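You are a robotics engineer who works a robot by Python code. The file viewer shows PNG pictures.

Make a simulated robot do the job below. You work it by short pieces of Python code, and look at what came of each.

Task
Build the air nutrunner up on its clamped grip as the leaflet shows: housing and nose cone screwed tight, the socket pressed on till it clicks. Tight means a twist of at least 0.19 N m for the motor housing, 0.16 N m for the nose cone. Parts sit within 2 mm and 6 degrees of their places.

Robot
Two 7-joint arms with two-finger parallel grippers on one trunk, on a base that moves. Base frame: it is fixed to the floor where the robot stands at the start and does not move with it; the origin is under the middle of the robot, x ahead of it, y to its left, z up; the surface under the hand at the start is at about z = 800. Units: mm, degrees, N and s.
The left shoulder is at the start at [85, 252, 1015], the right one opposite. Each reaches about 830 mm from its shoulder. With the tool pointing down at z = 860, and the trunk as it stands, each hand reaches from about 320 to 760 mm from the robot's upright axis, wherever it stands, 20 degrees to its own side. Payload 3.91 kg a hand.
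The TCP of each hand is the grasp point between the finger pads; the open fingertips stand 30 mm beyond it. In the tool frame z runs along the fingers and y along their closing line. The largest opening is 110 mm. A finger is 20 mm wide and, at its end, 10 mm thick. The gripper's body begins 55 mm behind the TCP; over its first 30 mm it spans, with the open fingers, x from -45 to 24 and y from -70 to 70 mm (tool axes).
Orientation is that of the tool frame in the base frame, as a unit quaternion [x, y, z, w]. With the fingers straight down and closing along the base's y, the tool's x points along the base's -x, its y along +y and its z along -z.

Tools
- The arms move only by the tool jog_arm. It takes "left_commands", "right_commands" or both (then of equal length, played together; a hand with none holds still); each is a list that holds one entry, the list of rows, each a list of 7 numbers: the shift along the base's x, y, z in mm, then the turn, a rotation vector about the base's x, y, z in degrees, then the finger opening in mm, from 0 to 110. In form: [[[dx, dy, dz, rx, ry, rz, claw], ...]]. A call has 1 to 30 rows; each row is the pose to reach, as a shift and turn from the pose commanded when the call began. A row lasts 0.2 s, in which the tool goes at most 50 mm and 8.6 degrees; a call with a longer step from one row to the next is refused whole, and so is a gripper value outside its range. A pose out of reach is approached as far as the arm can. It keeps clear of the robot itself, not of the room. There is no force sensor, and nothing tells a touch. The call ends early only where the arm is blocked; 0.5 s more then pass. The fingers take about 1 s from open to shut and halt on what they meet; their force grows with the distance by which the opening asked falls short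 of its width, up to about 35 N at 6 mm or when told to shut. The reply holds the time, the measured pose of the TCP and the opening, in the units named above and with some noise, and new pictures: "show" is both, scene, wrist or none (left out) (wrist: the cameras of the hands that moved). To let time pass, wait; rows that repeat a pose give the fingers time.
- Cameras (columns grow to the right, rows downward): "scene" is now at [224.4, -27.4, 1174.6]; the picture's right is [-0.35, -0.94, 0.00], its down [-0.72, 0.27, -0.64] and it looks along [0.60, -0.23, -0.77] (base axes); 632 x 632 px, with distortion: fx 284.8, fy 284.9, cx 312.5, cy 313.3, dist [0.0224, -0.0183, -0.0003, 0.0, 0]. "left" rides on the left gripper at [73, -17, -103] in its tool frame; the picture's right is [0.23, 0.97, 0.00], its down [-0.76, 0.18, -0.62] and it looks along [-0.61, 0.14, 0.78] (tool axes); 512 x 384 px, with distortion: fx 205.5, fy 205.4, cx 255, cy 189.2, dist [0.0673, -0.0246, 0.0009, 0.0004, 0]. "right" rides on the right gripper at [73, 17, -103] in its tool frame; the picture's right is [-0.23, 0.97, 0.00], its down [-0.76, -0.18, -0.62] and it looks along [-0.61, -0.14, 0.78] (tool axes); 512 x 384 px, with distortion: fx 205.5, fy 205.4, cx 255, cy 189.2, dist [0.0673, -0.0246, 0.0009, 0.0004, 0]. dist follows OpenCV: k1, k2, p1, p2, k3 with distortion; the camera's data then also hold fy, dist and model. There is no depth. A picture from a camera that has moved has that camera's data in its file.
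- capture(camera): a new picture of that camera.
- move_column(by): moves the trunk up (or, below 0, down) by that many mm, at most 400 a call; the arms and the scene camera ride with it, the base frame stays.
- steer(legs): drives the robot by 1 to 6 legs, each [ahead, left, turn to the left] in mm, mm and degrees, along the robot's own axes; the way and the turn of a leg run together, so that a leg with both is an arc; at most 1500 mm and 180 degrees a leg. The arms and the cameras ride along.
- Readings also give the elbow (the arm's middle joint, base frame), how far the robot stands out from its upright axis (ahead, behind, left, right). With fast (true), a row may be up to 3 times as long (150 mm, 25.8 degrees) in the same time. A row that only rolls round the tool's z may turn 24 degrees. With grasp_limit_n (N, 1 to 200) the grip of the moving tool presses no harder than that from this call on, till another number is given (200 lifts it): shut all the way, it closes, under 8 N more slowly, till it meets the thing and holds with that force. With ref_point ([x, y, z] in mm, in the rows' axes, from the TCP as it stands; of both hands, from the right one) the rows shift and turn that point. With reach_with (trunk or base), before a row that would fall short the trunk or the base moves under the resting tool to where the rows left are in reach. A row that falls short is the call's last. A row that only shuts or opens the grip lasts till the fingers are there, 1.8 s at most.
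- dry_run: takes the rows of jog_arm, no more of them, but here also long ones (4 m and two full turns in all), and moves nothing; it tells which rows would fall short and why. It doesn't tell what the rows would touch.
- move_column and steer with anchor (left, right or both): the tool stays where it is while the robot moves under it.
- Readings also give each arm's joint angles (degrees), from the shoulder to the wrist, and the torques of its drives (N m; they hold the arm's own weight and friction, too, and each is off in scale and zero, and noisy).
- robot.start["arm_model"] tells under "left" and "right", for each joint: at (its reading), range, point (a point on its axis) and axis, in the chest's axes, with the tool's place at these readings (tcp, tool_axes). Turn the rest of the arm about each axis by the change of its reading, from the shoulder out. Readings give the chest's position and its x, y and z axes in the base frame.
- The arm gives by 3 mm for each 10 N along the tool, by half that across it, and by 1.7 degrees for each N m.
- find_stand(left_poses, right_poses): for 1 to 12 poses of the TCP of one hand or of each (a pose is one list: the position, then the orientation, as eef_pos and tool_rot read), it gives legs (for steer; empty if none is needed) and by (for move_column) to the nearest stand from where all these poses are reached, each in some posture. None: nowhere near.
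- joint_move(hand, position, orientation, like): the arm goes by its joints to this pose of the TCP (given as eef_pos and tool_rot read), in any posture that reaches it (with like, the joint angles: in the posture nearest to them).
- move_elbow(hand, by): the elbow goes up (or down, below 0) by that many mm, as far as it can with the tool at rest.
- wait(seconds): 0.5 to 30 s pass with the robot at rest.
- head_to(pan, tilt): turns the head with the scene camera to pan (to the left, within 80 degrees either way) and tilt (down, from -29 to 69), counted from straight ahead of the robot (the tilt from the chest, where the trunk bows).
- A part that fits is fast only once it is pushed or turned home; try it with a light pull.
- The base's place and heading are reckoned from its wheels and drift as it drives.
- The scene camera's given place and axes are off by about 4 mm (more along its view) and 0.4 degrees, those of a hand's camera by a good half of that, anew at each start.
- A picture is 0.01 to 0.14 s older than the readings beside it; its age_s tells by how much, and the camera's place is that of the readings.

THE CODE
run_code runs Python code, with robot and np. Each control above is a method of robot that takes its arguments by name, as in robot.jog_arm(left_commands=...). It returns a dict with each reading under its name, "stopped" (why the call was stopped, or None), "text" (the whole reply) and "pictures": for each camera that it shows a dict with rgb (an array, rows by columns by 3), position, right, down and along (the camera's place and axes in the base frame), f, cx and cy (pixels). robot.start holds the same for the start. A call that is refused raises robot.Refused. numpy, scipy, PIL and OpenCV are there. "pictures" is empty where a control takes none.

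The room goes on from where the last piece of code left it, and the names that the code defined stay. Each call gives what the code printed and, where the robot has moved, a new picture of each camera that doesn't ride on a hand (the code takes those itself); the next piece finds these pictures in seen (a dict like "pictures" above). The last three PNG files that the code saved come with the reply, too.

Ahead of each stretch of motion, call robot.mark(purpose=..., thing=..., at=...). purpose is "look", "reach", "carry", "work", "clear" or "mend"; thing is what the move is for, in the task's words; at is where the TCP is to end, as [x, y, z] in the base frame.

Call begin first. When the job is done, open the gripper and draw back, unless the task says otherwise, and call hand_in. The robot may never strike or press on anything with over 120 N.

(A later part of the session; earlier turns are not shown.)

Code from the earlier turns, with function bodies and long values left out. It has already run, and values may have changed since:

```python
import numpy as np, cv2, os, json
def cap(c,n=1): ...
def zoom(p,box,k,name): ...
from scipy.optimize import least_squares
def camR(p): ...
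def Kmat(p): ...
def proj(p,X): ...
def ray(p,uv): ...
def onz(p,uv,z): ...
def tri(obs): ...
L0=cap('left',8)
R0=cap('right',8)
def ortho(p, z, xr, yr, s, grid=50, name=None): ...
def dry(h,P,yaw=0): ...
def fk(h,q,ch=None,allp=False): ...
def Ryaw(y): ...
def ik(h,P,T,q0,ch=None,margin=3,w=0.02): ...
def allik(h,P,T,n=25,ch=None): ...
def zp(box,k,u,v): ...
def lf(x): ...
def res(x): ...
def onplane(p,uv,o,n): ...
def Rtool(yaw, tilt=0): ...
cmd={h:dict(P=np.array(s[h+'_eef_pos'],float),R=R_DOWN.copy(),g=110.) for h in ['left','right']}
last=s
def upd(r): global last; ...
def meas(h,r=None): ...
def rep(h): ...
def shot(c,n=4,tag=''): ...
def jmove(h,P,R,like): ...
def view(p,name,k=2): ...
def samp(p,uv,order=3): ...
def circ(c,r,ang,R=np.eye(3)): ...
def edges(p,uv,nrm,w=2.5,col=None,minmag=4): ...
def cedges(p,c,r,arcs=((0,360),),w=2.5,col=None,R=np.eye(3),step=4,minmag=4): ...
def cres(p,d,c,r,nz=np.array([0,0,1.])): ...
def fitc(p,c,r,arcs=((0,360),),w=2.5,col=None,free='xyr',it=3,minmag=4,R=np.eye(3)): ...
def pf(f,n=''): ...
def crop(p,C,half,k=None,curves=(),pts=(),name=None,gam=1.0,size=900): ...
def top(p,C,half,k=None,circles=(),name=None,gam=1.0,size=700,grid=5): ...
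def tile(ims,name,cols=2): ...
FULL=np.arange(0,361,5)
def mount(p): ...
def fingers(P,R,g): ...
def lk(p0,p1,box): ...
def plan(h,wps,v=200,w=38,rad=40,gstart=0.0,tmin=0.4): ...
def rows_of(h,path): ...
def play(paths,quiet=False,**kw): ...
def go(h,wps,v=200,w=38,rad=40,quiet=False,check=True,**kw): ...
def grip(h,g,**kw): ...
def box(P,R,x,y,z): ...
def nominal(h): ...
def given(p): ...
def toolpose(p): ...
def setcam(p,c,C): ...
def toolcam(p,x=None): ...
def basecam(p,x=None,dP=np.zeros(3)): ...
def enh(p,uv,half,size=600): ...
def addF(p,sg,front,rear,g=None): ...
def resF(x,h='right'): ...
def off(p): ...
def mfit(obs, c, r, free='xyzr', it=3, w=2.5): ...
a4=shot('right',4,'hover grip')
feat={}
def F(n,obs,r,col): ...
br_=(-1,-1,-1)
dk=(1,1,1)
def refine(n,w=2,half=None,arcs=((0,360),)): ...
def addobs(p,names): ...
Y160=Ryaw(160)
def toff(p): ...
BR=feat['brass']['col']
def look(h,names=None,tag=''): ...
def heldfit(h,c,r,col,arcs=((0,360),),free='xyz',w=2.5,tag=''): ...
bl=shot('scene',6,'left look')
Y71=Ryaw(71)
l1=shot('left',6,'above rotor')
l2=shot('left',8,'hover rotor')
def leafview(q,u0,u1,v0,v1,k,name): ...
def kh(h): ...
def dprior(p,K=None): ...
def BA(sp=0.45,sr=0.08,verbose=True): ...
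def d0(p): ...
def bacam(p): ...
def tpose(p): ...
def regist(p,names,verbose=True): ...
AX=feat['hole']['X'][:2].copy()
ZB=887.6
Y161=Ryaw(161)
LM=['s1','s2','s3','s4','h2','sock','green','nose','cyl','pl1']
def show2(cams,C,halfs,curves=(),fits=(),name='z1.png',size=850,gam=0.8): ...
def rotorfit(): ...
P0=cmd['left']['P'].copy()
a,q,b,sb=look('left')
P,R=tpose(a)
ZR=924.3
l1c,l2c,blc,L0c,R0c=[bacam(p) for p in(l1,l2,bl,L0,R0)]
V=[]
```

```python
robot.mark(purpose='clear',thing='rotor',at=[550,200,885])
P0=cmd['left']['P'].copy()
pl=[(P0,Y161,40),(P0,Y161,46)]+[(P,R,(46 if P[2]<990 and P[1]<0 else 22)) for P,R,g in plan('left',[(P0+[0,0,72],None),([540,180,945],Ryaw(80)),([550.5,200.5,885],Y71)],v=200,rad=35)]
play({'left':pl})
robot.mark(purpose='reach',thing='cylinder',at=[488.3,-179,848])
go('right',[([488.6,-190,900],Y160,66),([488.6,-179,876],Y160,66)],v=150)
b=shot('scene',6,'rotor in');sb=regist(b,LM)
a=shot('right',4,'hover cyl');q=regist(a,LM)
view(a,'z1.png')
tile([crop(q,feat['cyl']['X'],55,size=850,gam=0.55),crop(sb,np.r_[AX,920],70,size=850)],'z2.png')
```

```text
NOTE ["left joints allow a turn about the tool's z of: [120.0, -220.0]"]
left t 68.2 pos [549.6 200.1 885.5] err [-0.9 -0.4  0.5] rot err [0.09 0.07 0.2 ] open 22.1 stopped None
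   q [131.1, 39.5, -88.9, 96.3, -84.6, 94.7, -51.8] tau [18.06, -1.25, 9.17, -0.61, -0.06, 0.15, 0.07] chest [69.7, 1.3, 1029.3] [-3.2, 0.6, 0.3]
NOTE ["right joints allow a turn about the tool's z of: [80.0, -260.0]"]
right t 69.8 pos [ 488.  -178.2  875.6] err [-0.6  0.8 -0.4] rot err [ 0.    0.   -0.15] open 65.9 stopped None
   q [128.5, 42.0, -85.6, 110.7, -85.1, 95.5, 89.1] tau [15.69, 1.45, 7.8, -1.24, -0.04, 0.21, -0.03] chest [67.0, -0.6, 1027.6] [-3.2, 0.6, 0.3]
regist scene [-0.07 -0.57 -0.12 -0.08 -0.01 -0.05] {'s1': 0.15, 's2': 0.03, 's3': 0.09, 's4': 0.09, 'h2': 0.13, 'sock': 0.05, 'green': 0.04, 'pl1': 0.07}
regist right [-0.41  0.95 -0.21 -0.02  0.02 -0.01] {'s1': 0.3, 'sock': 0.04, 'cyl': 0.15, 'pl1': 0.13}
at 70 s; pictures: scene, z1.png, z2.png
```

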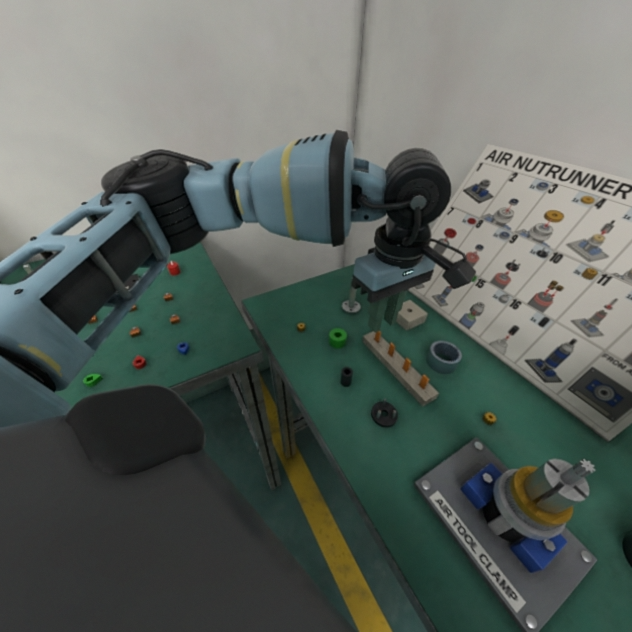

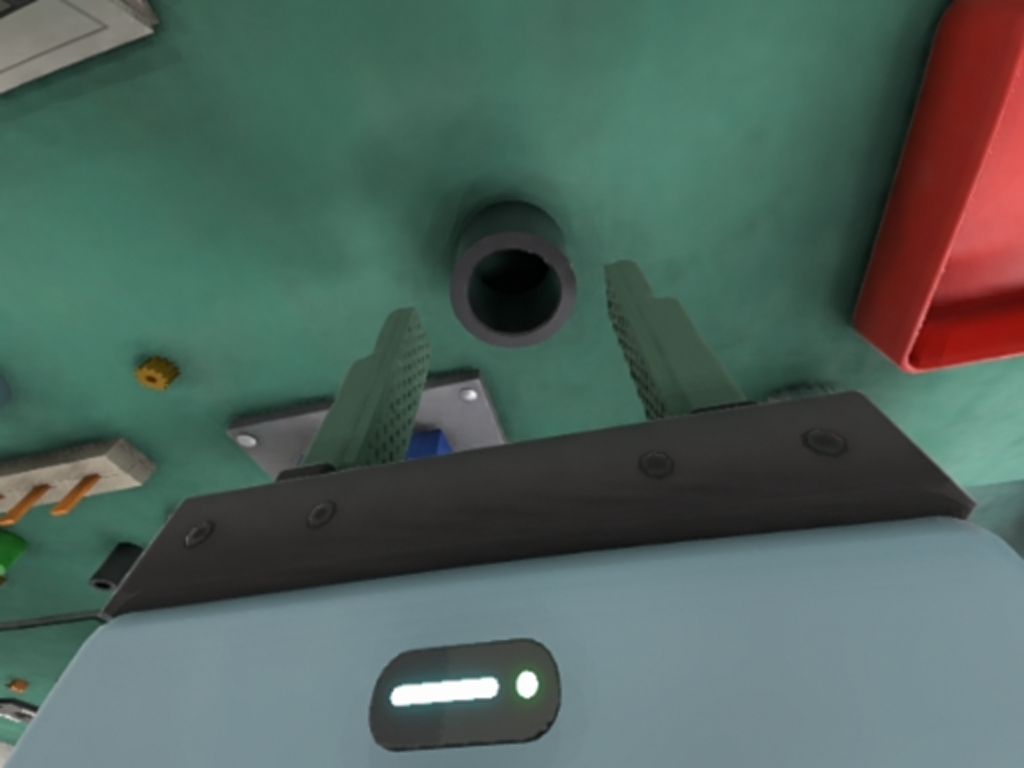

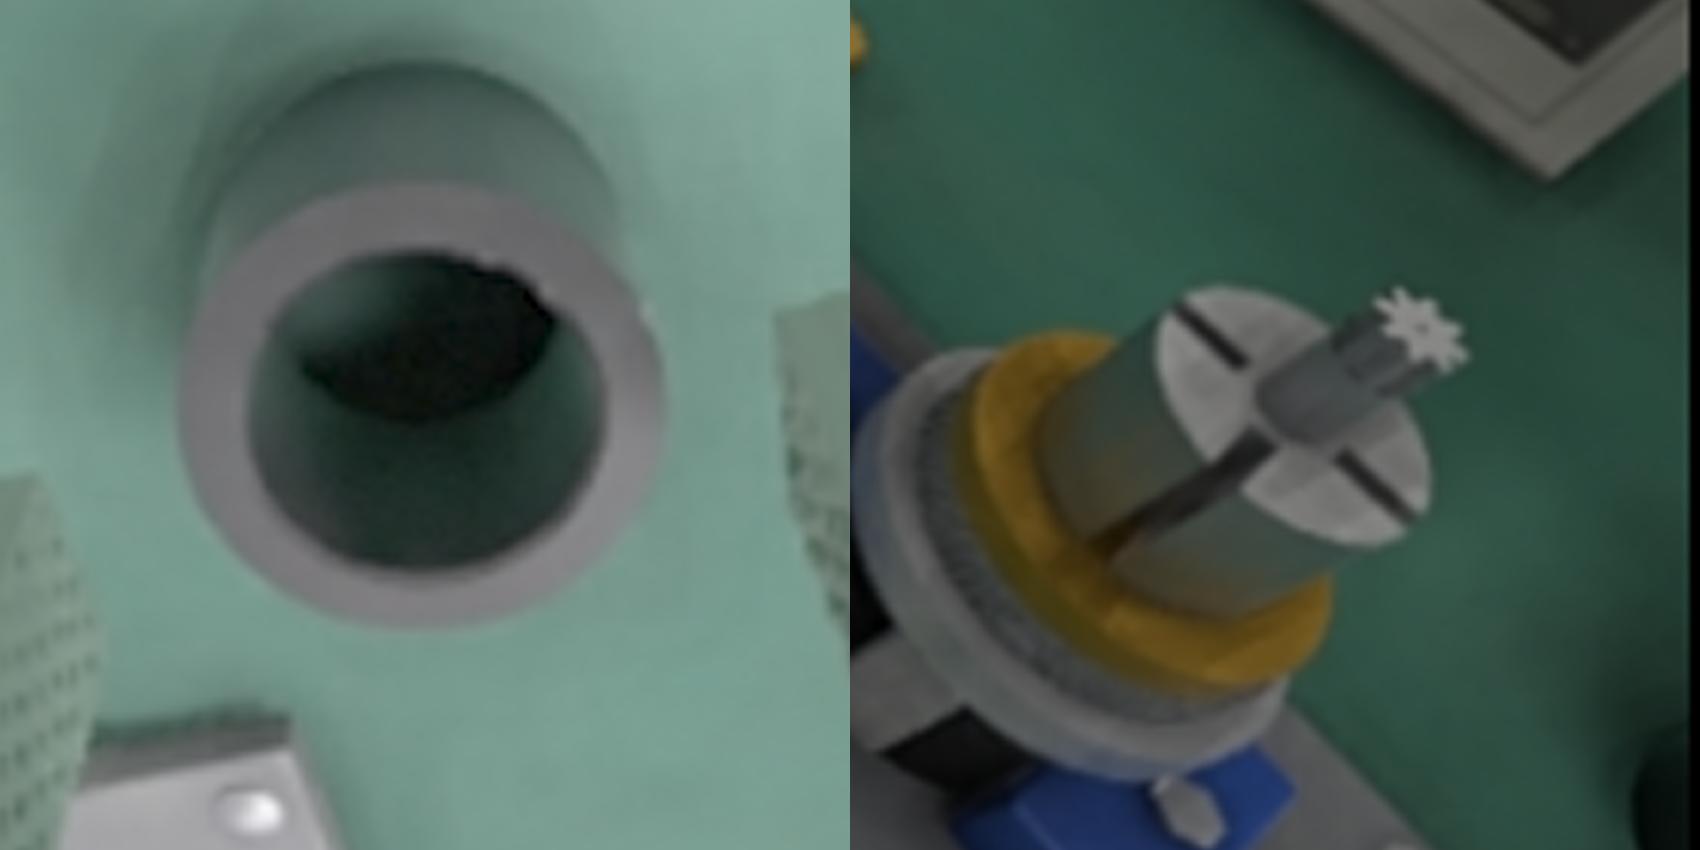

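```python
GR=np.array([-1,0.6,0.1])   # grey top -> green table
C=feat['cyl']['X'].copy()
go_=fitc(q,C,24.3,w=2,col=GR);pf(go_,'outer');gi=fitc(q,C,17.5,w=2,col=dk);pf(gi,'inner')
gr=fitc(sb,np.r_[AX,ZR],16.55,w=2,col=br_,arcs=((10,150),(170,290)));pf(gr,'rotor top')
gr2=fitc(sb,np.r_[AX,ZR],16.55,w=2,col=br_,arcs=((10,150),(170,290)),free='xyz');pf(gr2,'rotor top')
gp=fitc(sb,np.r_[AX,ZB+.3],24.08,arcs=((50,280),),col=BR,w=2);pf(gp,'plate')
tile([crop(q,C,55,size=700,gam=0.55,curves=[circ(g['c'],g['r'],FULL) for g in(go_,gi)]),top(sb,np.r_[AX,ZR],22,size=700),top(sb,np.r_[AX,953.5],10,size=700,grid=1)],'z1.png',3)
```

```text
outer c [ 486.29 -179.28  835.49] r 21.86 rms 0.13 med 0.10 n 13
inner c [ 488.37 -179.06  835.49] r 17.56 rms 0.38 med 0.23 n 90
rotor top c [424.25 -44.   924.3 ] r 16.50 rms 0.09 med 0.07 n 60
rotor top c [424.91 -44.33 923.46] r 16.55 rms 0.09 med 0.07 n 60
plate c [424.16 -43.96 887.9 ] r 24.06 rms 0.19 med 0.08 n 52
at 70 s; pictures: none, as the robot has not moved
```

```python
GR=np.array([-1,0.2,-0.4])
go_=fitc(q,C,24.3,w=2,col=GR);pf(go_,'outer');gi=fitc(q,C,17.5,w=2,col=dk,arcs=((-90,90),));pf(gi,'inner')
tile([crop(q,C,55,size=600,gam=0.55,curves=[circ(g['c'],g['r'],FULL) for g in(go_,gi)]),top(sb,np.r_[AX,ZR],22,size=600),top(sb,np.r_[AX,953.5],10,size=600,grid=1)],'z1.png',3)
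```

```text
outer c [ 488.35 -178.2   835.49] r 23.83 rms 0.09 med 0.06 n 20
inner c [ 489.07 -178.74  835.49] r 17.08 rms 0.26 med 0.21 n 45
at 70 s; pictures: z1.png
```

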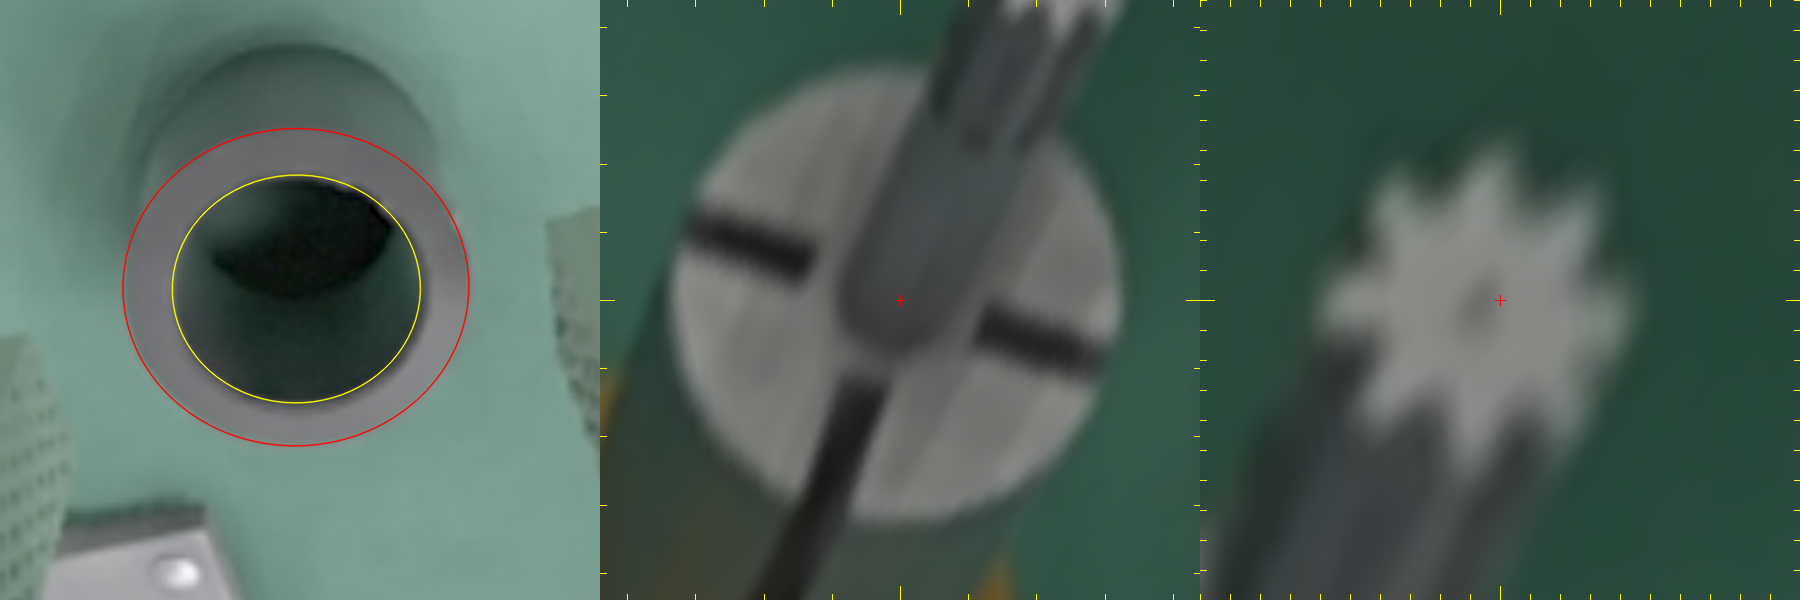

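```python
GR=np.array([-1,0.8,-0.2])
go_=fitc(q,C,24.2,w=2,col=GR,minmag=2);pf(go_,'outer');RC=go_['r']
Pg=np.r_[go_['c'][:2],835.5-20+30]-toff(a)
go('right',[(Pg,Y160,58)],v=60,quiet=True)
grip('right',0,grasp_limit_n=30,quiet=True);print(last['right_opening'])
p_=shot('right',4,'grip cyl');qq=toolcam(p_)
gh=fitc(qq,[0,0,10],RC,w=2.5,col=GR,minmag=2,arcs=((-55,55),(125,235)),free='xyz');pf(gh,'held');held=gh['c']
crop(qq,held,60,size=700,gam=0.55,curves=[circ(held,RC,FULL)],pts=[gh['e']],name='z1.png');
```

```text
outer c [ 488.26 -178.72  835.49] r 23.74 rms 0.45 med 0.25 n 81
NOTE ["right joints allow a turn about the tool's z of: [80.0, -260.0]"]
NOTE ["right joints allow a turn about the tool's z of: [80.0, -260.0]"]
46.5
held c [-0.61  0.31  9.68] r 23.74 rms 0.32 med 0.11 n 48
at 72 s; pictures: scene, z1.png
```

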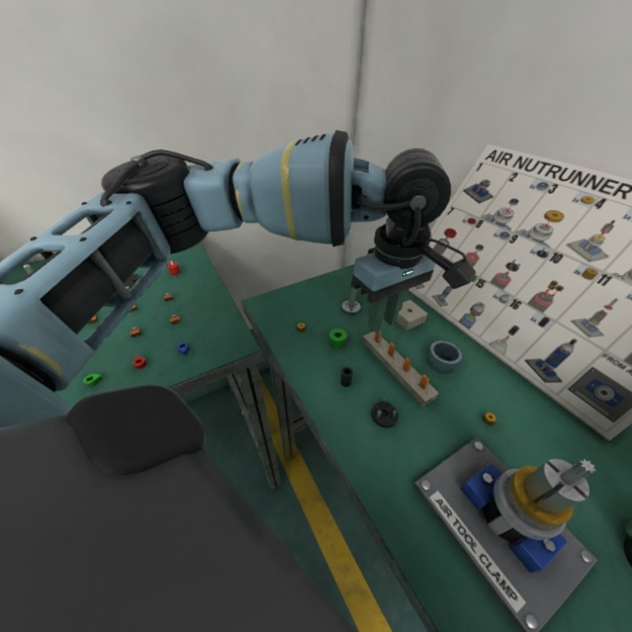

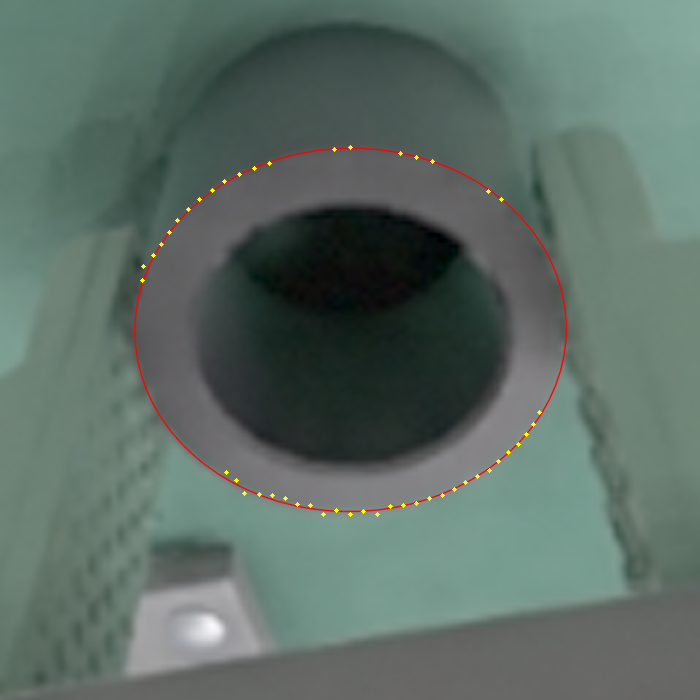

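```python
held=np.array([-0.4,0.1,9.7]);RX=np.array([424.25,-44.1])
Ph=np.r_[RX,ZR+3+36]-Y160@held+[0.6,0,0.6]
robot.mark(purpose='carry',thing='cylinder',at=(Ph-[0,0,39]).round(1).tolist())
P0=cmd['right']['P'].copy()
go('right',[(P0+[-5,12,120],None),(Ph+[18,-40,46],None),(Ph+[0,0,46],None),(Ph,None)],v=130,rad=18)
LM=['s1','s2','s3','s4','h2','sock','green','nose','pl1']
a,q,b,sb=look('right')
P,R=tpose(a);print(P+R@held,toff(a))
tile([crop(q,np.r_[AX,935],65,size=850,gam=0.6),crop(sb,np.r_[AX,925],75,size=850,gam=0.6)],'z1.png')
```

```text
NOTE ["right joints allow a turn about the tool's z of: [70.0, -280.0]"]
right t 75.3 pos [425.4 -43.6 972.8] err [ 0.14  0.54 -0.8 ] rot err [ 0.    0.   -0.15] open 46.6 stopped None
   q [143.3, 21.6, -83.6, 107.7, -69.7, 97.1, 108.4] tau [15.91, 1.49, 7.82, -3.51, -0.08, 0.19, -0.06] chest [69.0, -1.2, 1023.9] [-3.2, 0.6, 0.3]
regist right [-0.17 -0.76  0.4   0.03 -0.06  0.04] {'s1': 0.11, 's2': 0.23, 's4': 0.26, 'h2': 0.13, 'sock': 0.1, 'green': 0.24, 'pl1': 0.13}
regist scene [-0.03 -0.38 -0.15 -0.1  -0.01 -0.07] {'s1': 0.09, 's2': 0.11, 's3': 0.09, 's4': 0.01, 'h2': 0.06, 'sock': 0.07, 'green': 0.14, 'pl1': 0.14}
[424.57 -44.66 963.42] [-0.27 -0.55 -0.48]
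at 75 s; pictures: scene, z1.png
```

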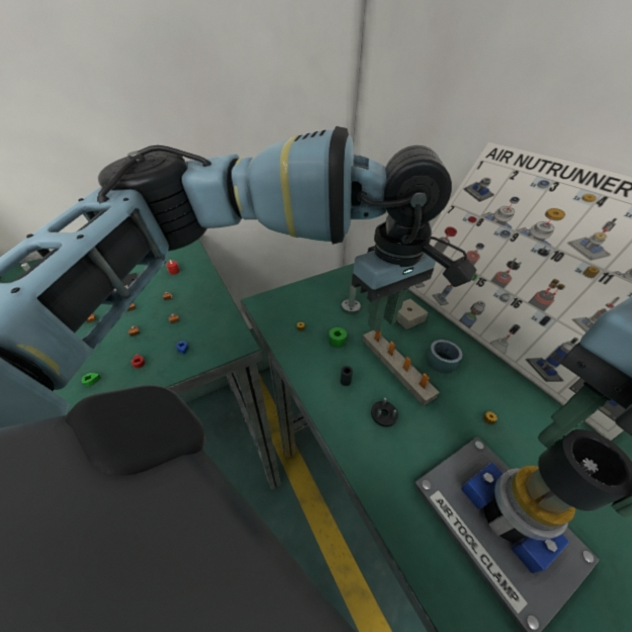

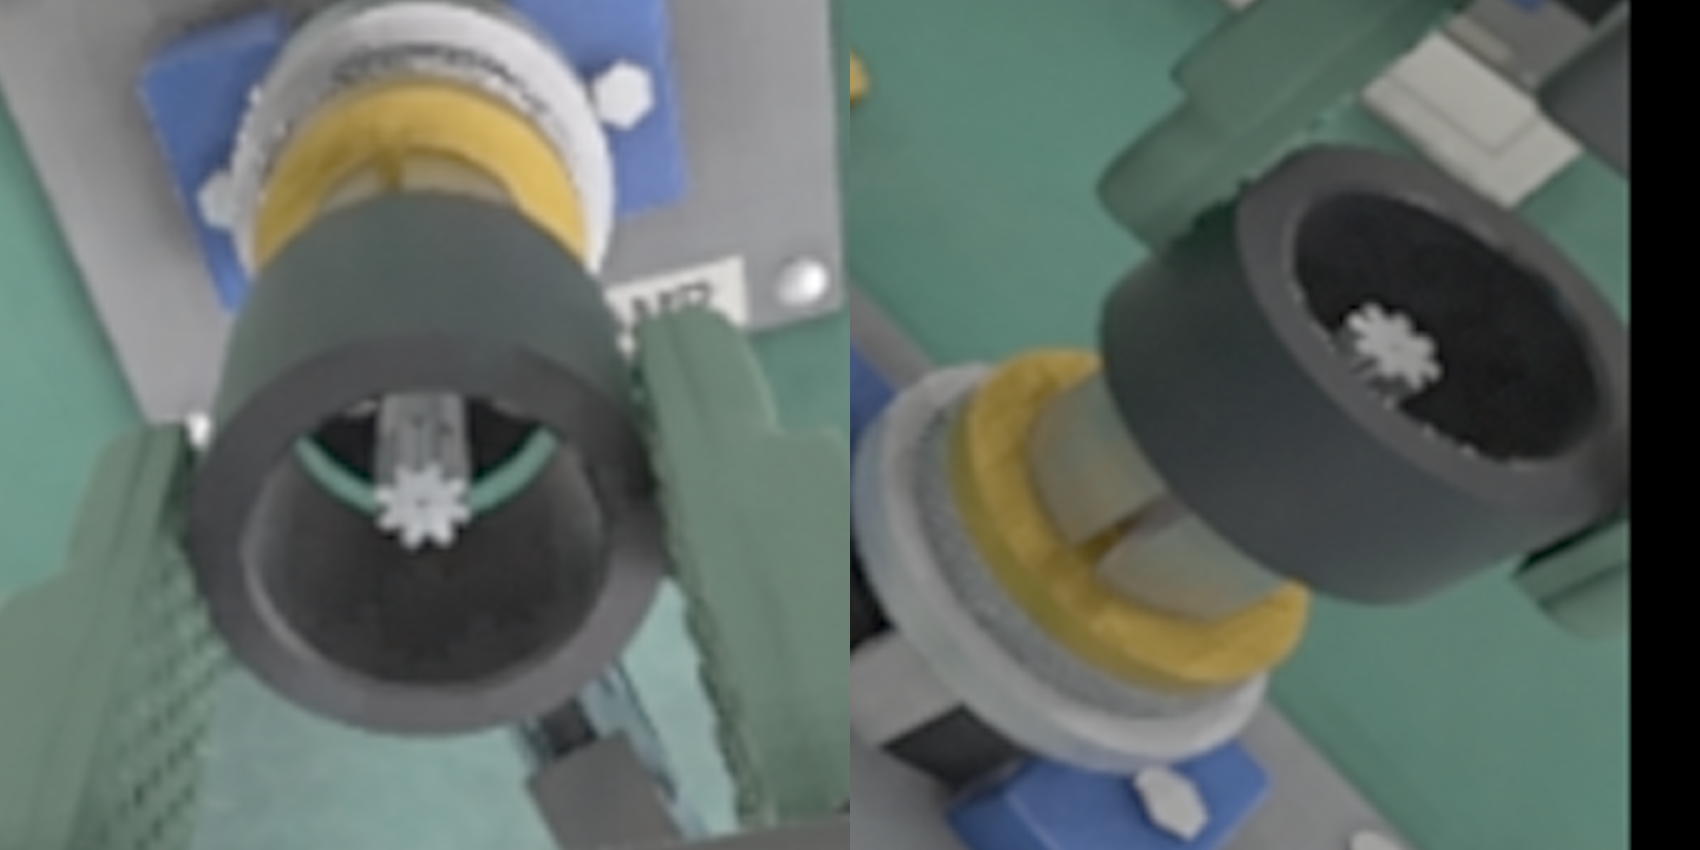

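```python
c0=P+R@held
mb=mfit([(q,((-70,55),),dk),(sb,((110,255),),dk)],c0-[0,0,36],24,w=2,free='xyzr');pf(mb,'bottom')
mb2=mfit([(q,((-70,55),),dk),(sb,((110,255),),dk)],c0-[0,0,36],24,w=2,free='xyz');pf(mb2,'bottom r24')
mt=mfit([(q,((115,225),),dk),(sb,((-40,20),),dk),(sb,((110,230),),br_)],c0,24,w=2,free='xyz');pf(mt,'top')
def blob(c,X,r):
    # brightness centroid in the level plane through X
    g=np.arange(-r,r+.01,0.1);U,V=np.meshgrid(g,g);X=np.array(X,float)
    for i in range(4):
        W=np.stack([X[0]+U,X[1]+V,np.full_like(U,X[2])],-1);I=samp(c,proj(c,W)).mean(-1);m=U**2+V**2<r*r
        hi=np.percentile(I[m],85);w=np.clip((I-0.6*hi)/(0.25*hi),0,1)*m;X[:2]+=[(w*U).sum()/w.sum(),(w*V).sum()/w.sum()]
    return X
pin=tri([(c,proj(c,blob(c,np.r_[RX,953.5],6))) for c in(q,sb)]);print('pinion',pin)
show2([q,sb],np.r_[AX,935],[65,75],fits=[mb,mt],gam=0.6)
```

```text
bottom c [424.2  -44.35 926.57] r 23.77 rms 0.21 med 0.07 n 67
bottom r24 c [424.1  -44.3  927.04] r 24.00 rms 0.22 med 0.11 n 68
top c [424.22 -44.38 962.8 ] r 24.00 rms 0.31 med 0.09 n 59
pinion (array([424.24, -43.86, 952.53]), [array([-0.3 ,  0.03]), array([0.25, 0.27])])
at 75 s; pictures: z1.png
```

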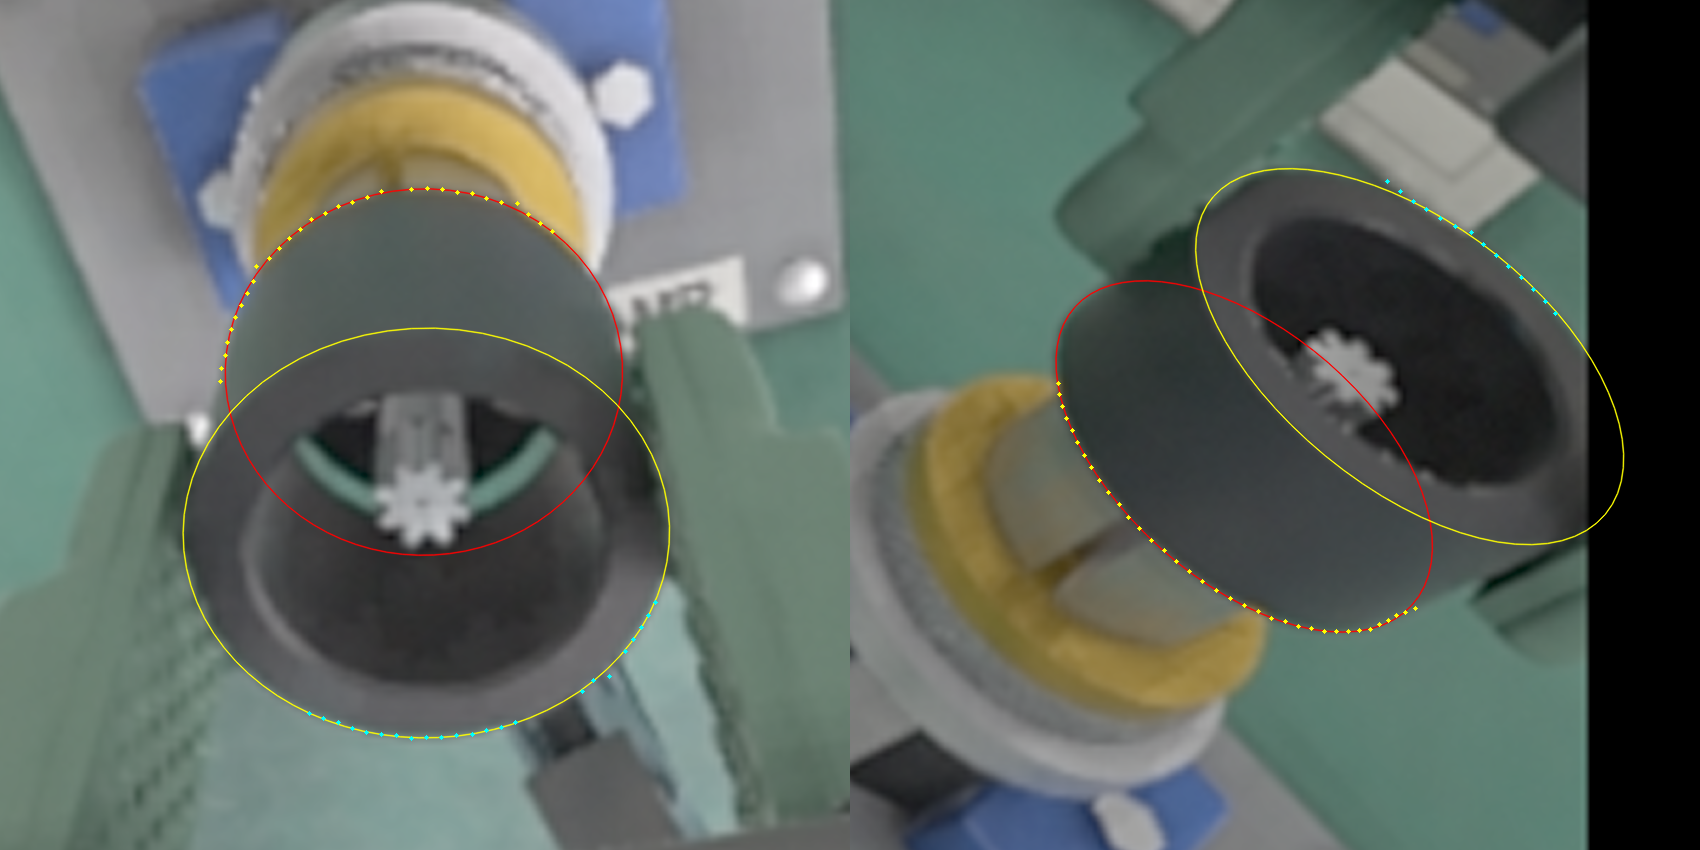

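```python
P0=cmd['right']['P'].copy()
go('right',[(P0+[0.05,0.15,-7.5],None)],v=12)
a,q,b,sb=look('right')
P,R=tpose(a);print(P+R@held,toff(a))
c0=P+R@held
mb=mfit([(q,((-70,55),),dk),(sb,((110,255),),dk)],c0-[0,0,36.3],24,w=2,free='xyz');pf(mb,'bottom')
if mb['c'][2]<921:
    go('right',[(cmd['right']['P']+[0,0,887.9-mb['c'][2]-0.3],None)],v=35)
    a,q,b,sb=look('right')
    P,R=tpose(a);c0=P+R@held;print(c0,toff(a))
    mt=mfit([(q,((115,225),),dk),(sb,((-40,20),),br_),(sb,((110,230),),br_)],c0-[0,0,.5],24,w=2,free='xyz');pf(mt,'top')
    show2([q,sb],np.r_[AX,910],[65,75],fits=[mt],gam=0.6)
```

```text
NOTE ["right joints allow a turn about the tool's z of: [70.0, -280.0]"]
right t 76.7 pos [425.7 -44.1 966.1] err [ 0.39 -0.11  0.  ] rot err [ 0.    0.   -0.15] open 46.6 stopped None
   q [142.6, 21.6, -84.1, 108.2, -70.5, 96.5, 108.6] tau [16.18, 1.55, 8.05, -2.98, -0.05, 0.21, 0.02] chest [69.0, -1.2, 1023.9] [-3.2, 0.6, 0.3]
regist right [-0.31 -0.05  0.12  0.01 -0.01  0.02] {'s1': 0.04, 's2': 0.12, 's4': 0.27, 'h2': 0.15, 'sock': 0.1, 'green': 0.08, 'pl1': 0.07}
regist scene [-0.11 -0.41 -0.1  -0.11 -0.   -0.05] {'s1': 0.12, 's2': 0.12, 's3': 0.09, 's4': 0.05, 'h2': 0.09, 'green': 0.1, 'pl1': 0.14}
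[424.8  -44.06 955.87] [-0.1  -0.1  -0.53]
bottom c [424.26 -43.72 919.5 ] r 24.00 rms 0.27 med 0.10 n 66
NOTE ["right joints allow a turn about the tool's z of: [70.0, -280.0]"]
right t 78.2 pos [425.3 -44.5 936. ] err [-0.01 -0.51  1.8 ] rot err [ 0.    0.   -0.15] open 46.6 stopped None
   q [139.8, 22.1, -86.0, 110.5, -73.8, 94.0, 109.6] tau [14.79, 1.7, 6.79, -2.44, -0.04, 0.14, -0.04] chest [68.9, -1.2, 1023.9] [-3.2, 0.6, 0.3]
regist right [-0.11 -0.46  0.14 -0.06 -0.04  0.04] {'s1': 0.14, 's2': 0.24, 's4': 0.17, 'h2': 0.13, 'sock': 0.03, 'green': 0.02, 'pl1': 0.09}
regist scene [ 0.   -0.36 -0.23 -0.09 -0.01 -0.07] {'s1': 0.08, 's2': 0.09, 's3': 0.09, 's4': 0.05, 'h2': 0.06, 'green': 0.1, 'pl1': 0.13}
[424.48 -44.19 925.33] [-0.42 -0.22  0.83]
top c [424.01 -44.21 924.71] r 24.00 rms 0.71 med 0.19 n 34
at 78 s; pictures: scene, z1.png
```

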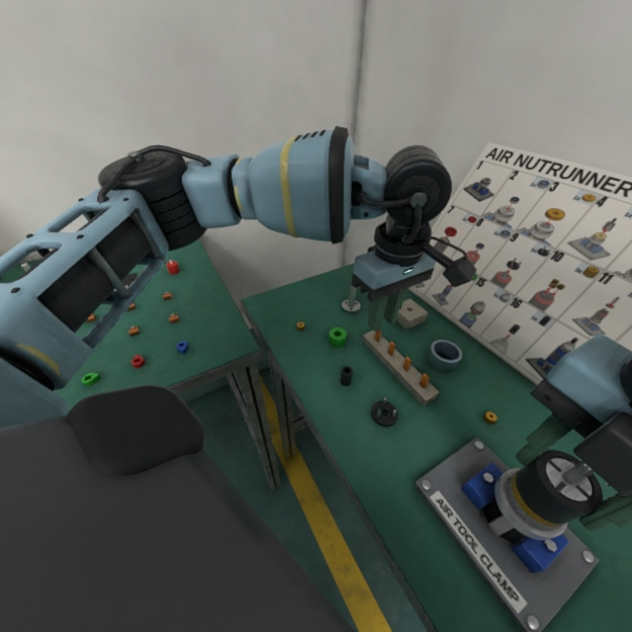

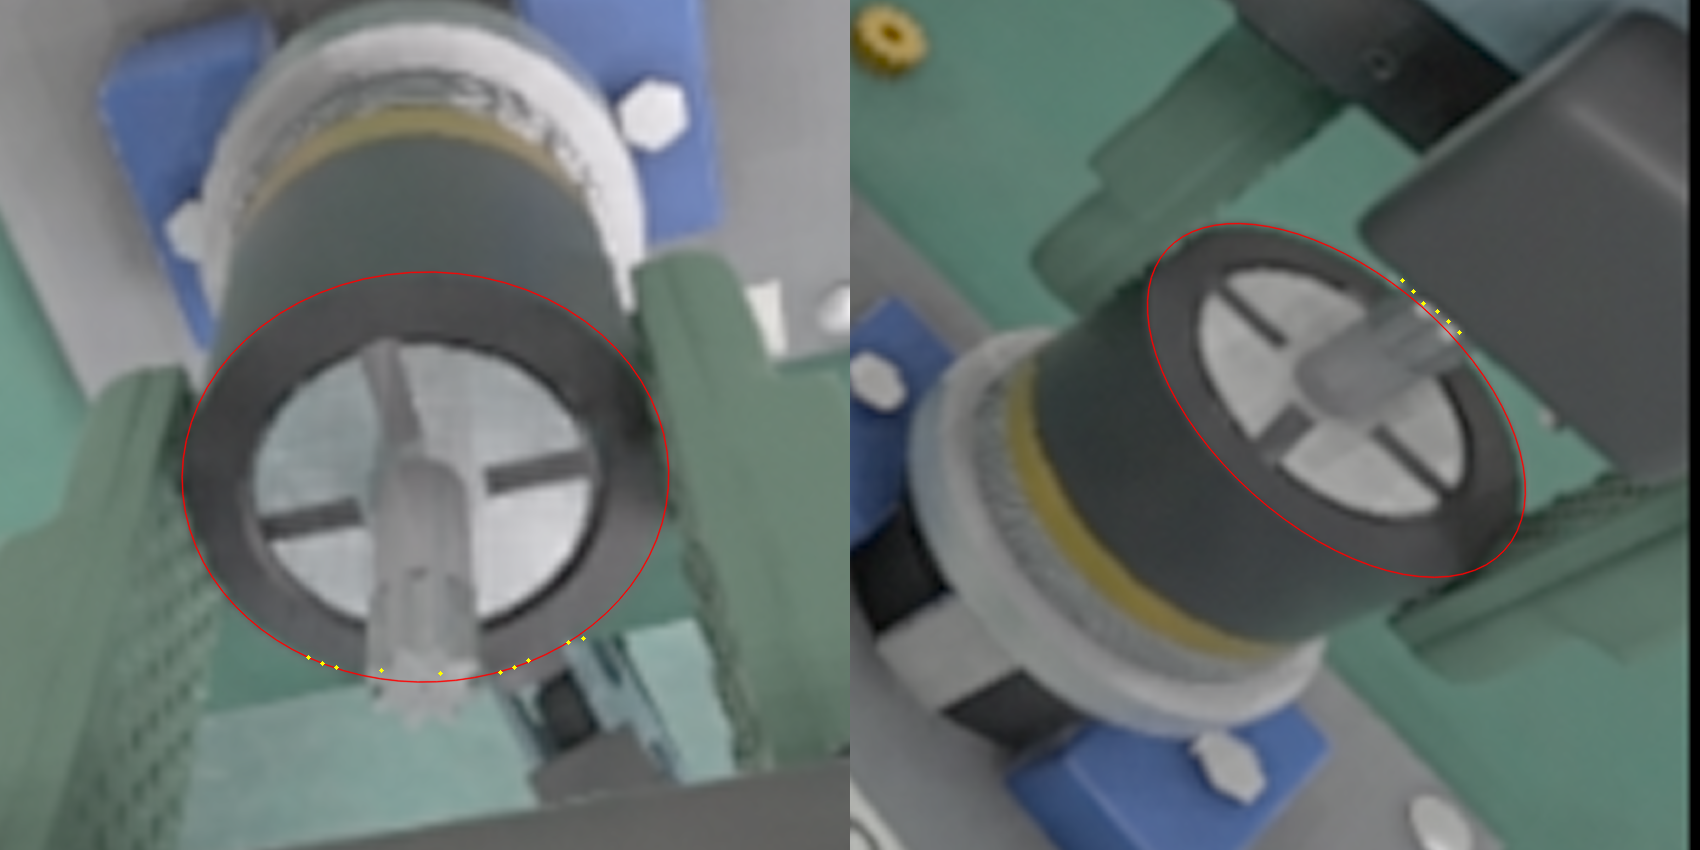

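```python
robot.mark(purpose='clear',thing='cylinder',at=[647,-306,858])
P0=cmd['right']['P'].copy()
play({'right':[(P0,Y160,56),(P0,Y160,62)]+[(P,R,66) for P,R,g in plan('right',[(P0+[0,0,68],None),([625,-280,915],None),([647,-306,858],None)],v=230,rad=35)]})
b=shot('scene',8,'cyl in');sb=regist(b,LM)
ared=shot('right',4,'hover red')
a=shot('left',8,'hover vane');q=regist(a,LM+['pl3'])
view(a,'z1.png')
tile([crop(q,V[0]-[0,0,5],35,size=800),top(sb,np.r_[AX,ZR],28,size=800)],'z2.png')
```

```text
NOTE ["right joints allow a turn about the tool's z of: [120.0, -220.0]"]
right t 82.1 pos [ 647.5 -306.9  858.1] err [ 0.5 -0.9  0.1] rot err [ 0.02  0.11 -0.04] open 65.6 stopped None
   q [128.7, 37.8, -91.0, 67.6, -87.7, 92.6, 49.8] tau [19.41, 1.21, 7.03, -0.98, -0.1, 0.16, 0.01] chest [67.4, 0.1, 1027.1] [-3.2, 0.6, 0.3]
regist scene [-0.05 -0.52 -0.11 -0.1   0.   -0.05] {'s1': 0.04, 's2': 0.01, 's3': 0.11, 's4': 0.06, 'h2': 0.12, 'sock': 0.05, 'green': 0.07, 'pl1': 0.07}
regist left [-0.01 -0.29 -0.11 -0.02 -0.    0.01] {'sock': 0.02}
at 82 s; pictures: scene, z1.png, z2.png
```

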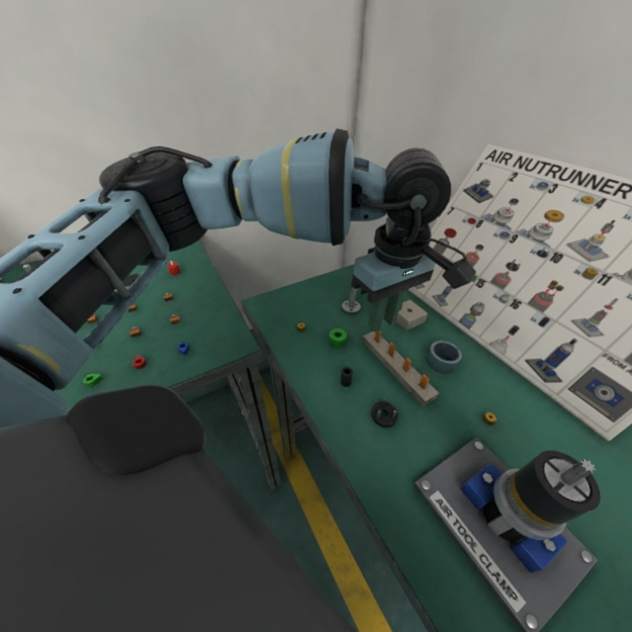

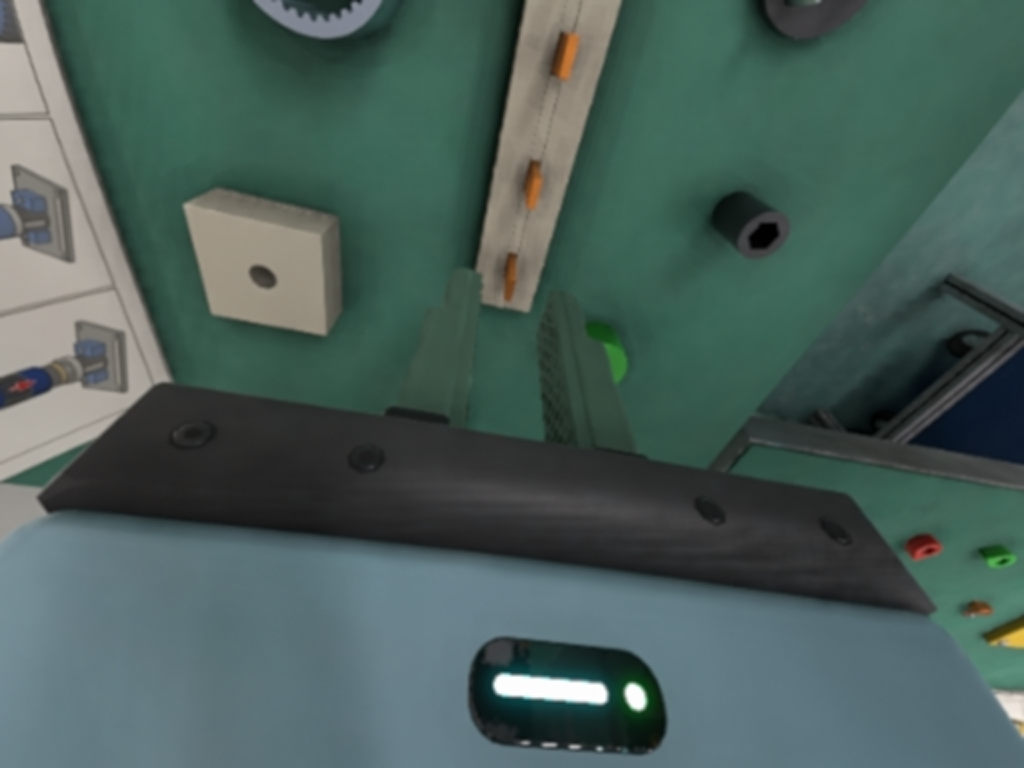

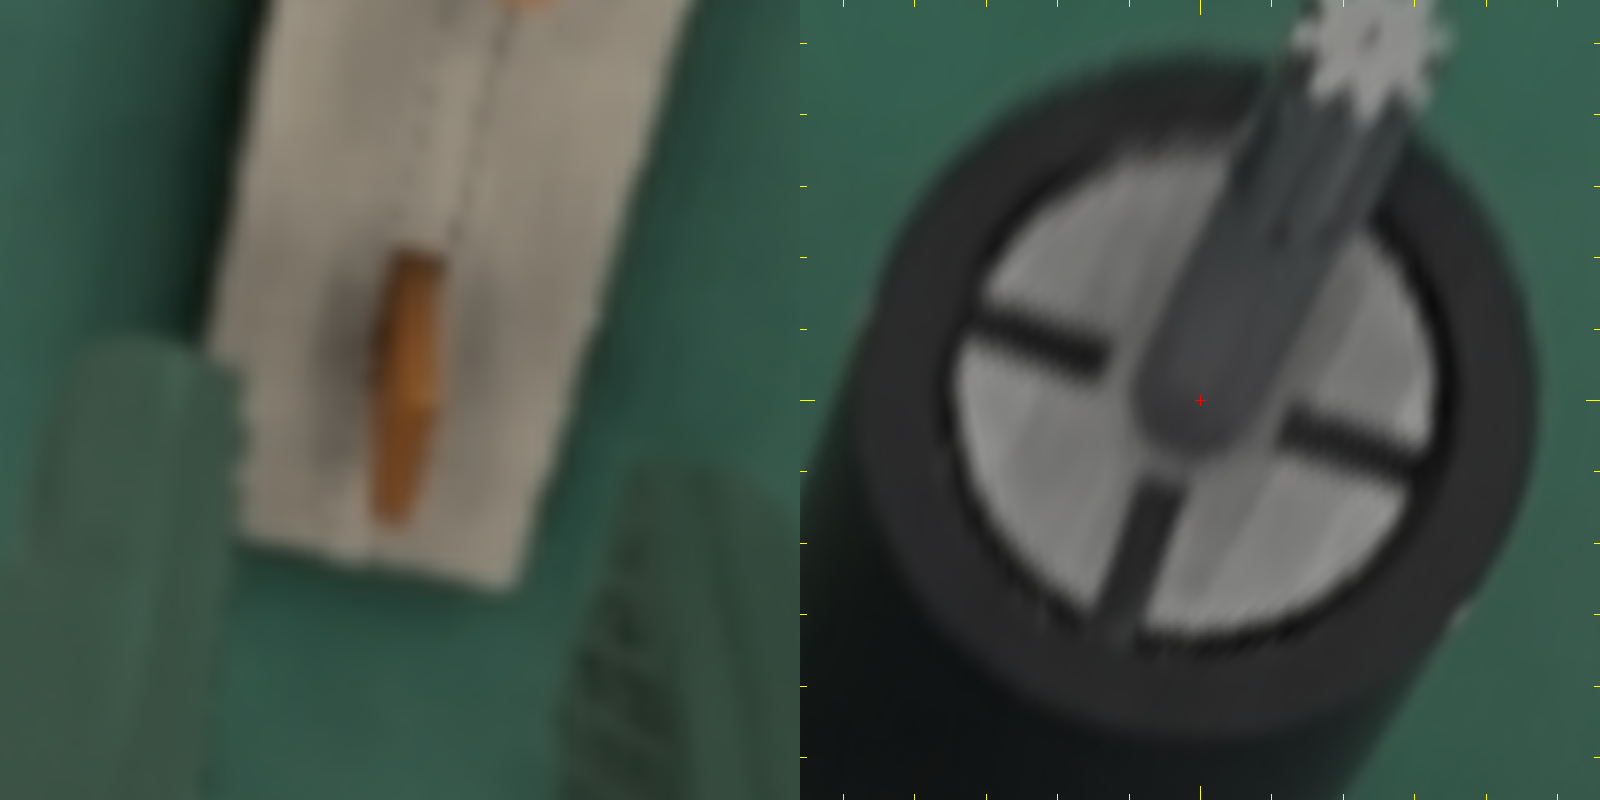

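```python
OR=np.array([-1,0.35,0.75])  # orange -> anything else
def boxpts(c,yaw,w,t,z0,z1,lean=(0,0)):
    # c: centre of the top (z1); yaw: direction of the width; lean: shift per mm of depth along width, thickness
    e=np.array([np.cos(np.radians(yaw)),np.sin(np.radians(yaw)),0]);n=np.array([-e[1],e[0],0]);out=[]
    for z in(z1,z0):
        o=np.r_[c[:2],z]+(z1-z)*(lean[0]*e+lean[1]*n)
        for a_,b_ in((1,1),(1,-1),(-1,-1),(-1,1)): out.append(o+a_*w/2*e+b_*t/2*n)
    return np.array(out)
def hulledges(c,X,skip,col,w=2,step=0.7,marg=1.0,keep=None):
    uv=proj(c,X);idx=cv2.convexHull(uv.astype(np.float32),returnPoints=False).ravel();cen=uv[idx].mean(0);out=[]
    for i,j in zip(idx,np.roll(idx,-1)):
        if skip(i,j): continue
        d=uv[j]-uv[i];L=np.linalg.norm(d)
        if L<2*marg: ts=np.array([0.5]) if L>1.5 else np.array([])
        else: ts=np.linspace(marg/L,1-marg/L,max(1,int((L-2*marg)/step)+1)) if L>2*marg+step else np.array([0.5])
        if keep is not None and len(ts): ts=ts[[keep(X[i]+t*(X[j]-X[i])) for t in ts]]
        if len(ts)==0: continue
        n=np.array([d[1],-d[0]])/L;n*=np.sign(n@(uv[i]-cen))
        e,ok=edges(c,uv[i]+ts[:,None]*d,np.tile(n,(len(ts),1)),w,col,3)
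        if ok.any(): out.append((i,j,e[ok]))
    return out
def linres(c,X,E):
    uv=proj(c,X);r=[]
    for i,j,e in E:
        d=uv[j]-uv[i];n=np.array([d[1],-d[0]])/np.linalg.norm(d);r.append((e-uv[i])@n)
    return np.concatenate(r) if r else np.zeros(0)
def hullfit(cams,fn,x0,sd,skip,col,it=3,w=2.5,keep=None):
    x0=np.array(x0,float);x=x0.copy();sd=np.array(sd,float)
    for k in range(it):
        E=[hulledges(c,fn(x),skip,col,w if k==0 else 1.3,keep=keep) for c in cams]
        o=least_squares(lambda y:np.concatenate([linres(c,fn(y),e)/0.3 for c,e in zip(cams,E)]+[(y-x0)/sd]),x,loss='soft_l1');x=o.x
    return x,E,np.sqrt(np.diag(np.linalg.inv(o.jac.T@o.jac))),np.median(np.abs(o.fun[:-len(x)]))*0.3
def boxcurves(X): return [X[[0,1,2,3,0,4,5,6,7,4]],X[[1,5]],X[[2,6]],X[[3,7]]]
low=lambda i,j:i>3 and j>3
vq=q;va=a
VF=[];ims=[]
for k in range(3):
    cams=[l1c,l2c,vq]+([bacam(a4)] if k==2 else [])
    fn=lambda x:boxpts(x[:2],x[3],x[4],x[5],815,x[2],x[6:8])
    x,E,sd,md=hullfit(cams,fn,[V[k][0],V[k][1],836.5,71,9.8,2.8,0,0],[3,3,3,3,1,.5,.03,.03],low,OR,w=3.5,it=4);print(x.round(3).tolist(),sd,md);VF.append(x)
    ims+=[crop(c,np.r_[x[:2],826],25,size=450,curves=boxcurves(fn(x))[:1],pts=[np.concatenate([e for _,_,e in EE])]) for c,EE in zip(cams[:3],E)]
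tile(ims,'z1.png',3)
```

```text
[550.22, 201.313, 839.115, 72.025, 9.253, 2.632, 0.006, 0.01] [0.07 0.08 0.13 0.85 0.08 0.14 0.01 0.01] 0.06583326173236721
[538.511, 167.506, 838.669, 72.044, 9.498, 2.598, 0.005, 0.004] [0.07 0.06 0.1  0.67 0.06 0.14 0.   0.01] 0.106077844705966
[526.619, 133.65, 838.274, 70.139, 9.274, 2.274, -0.011, 0.001] [0.05 0.05 0.07 0.49 0.08 0.09 0.   0.  ] 0.13822072739273156
at 82 s; pictures: z1.png
```

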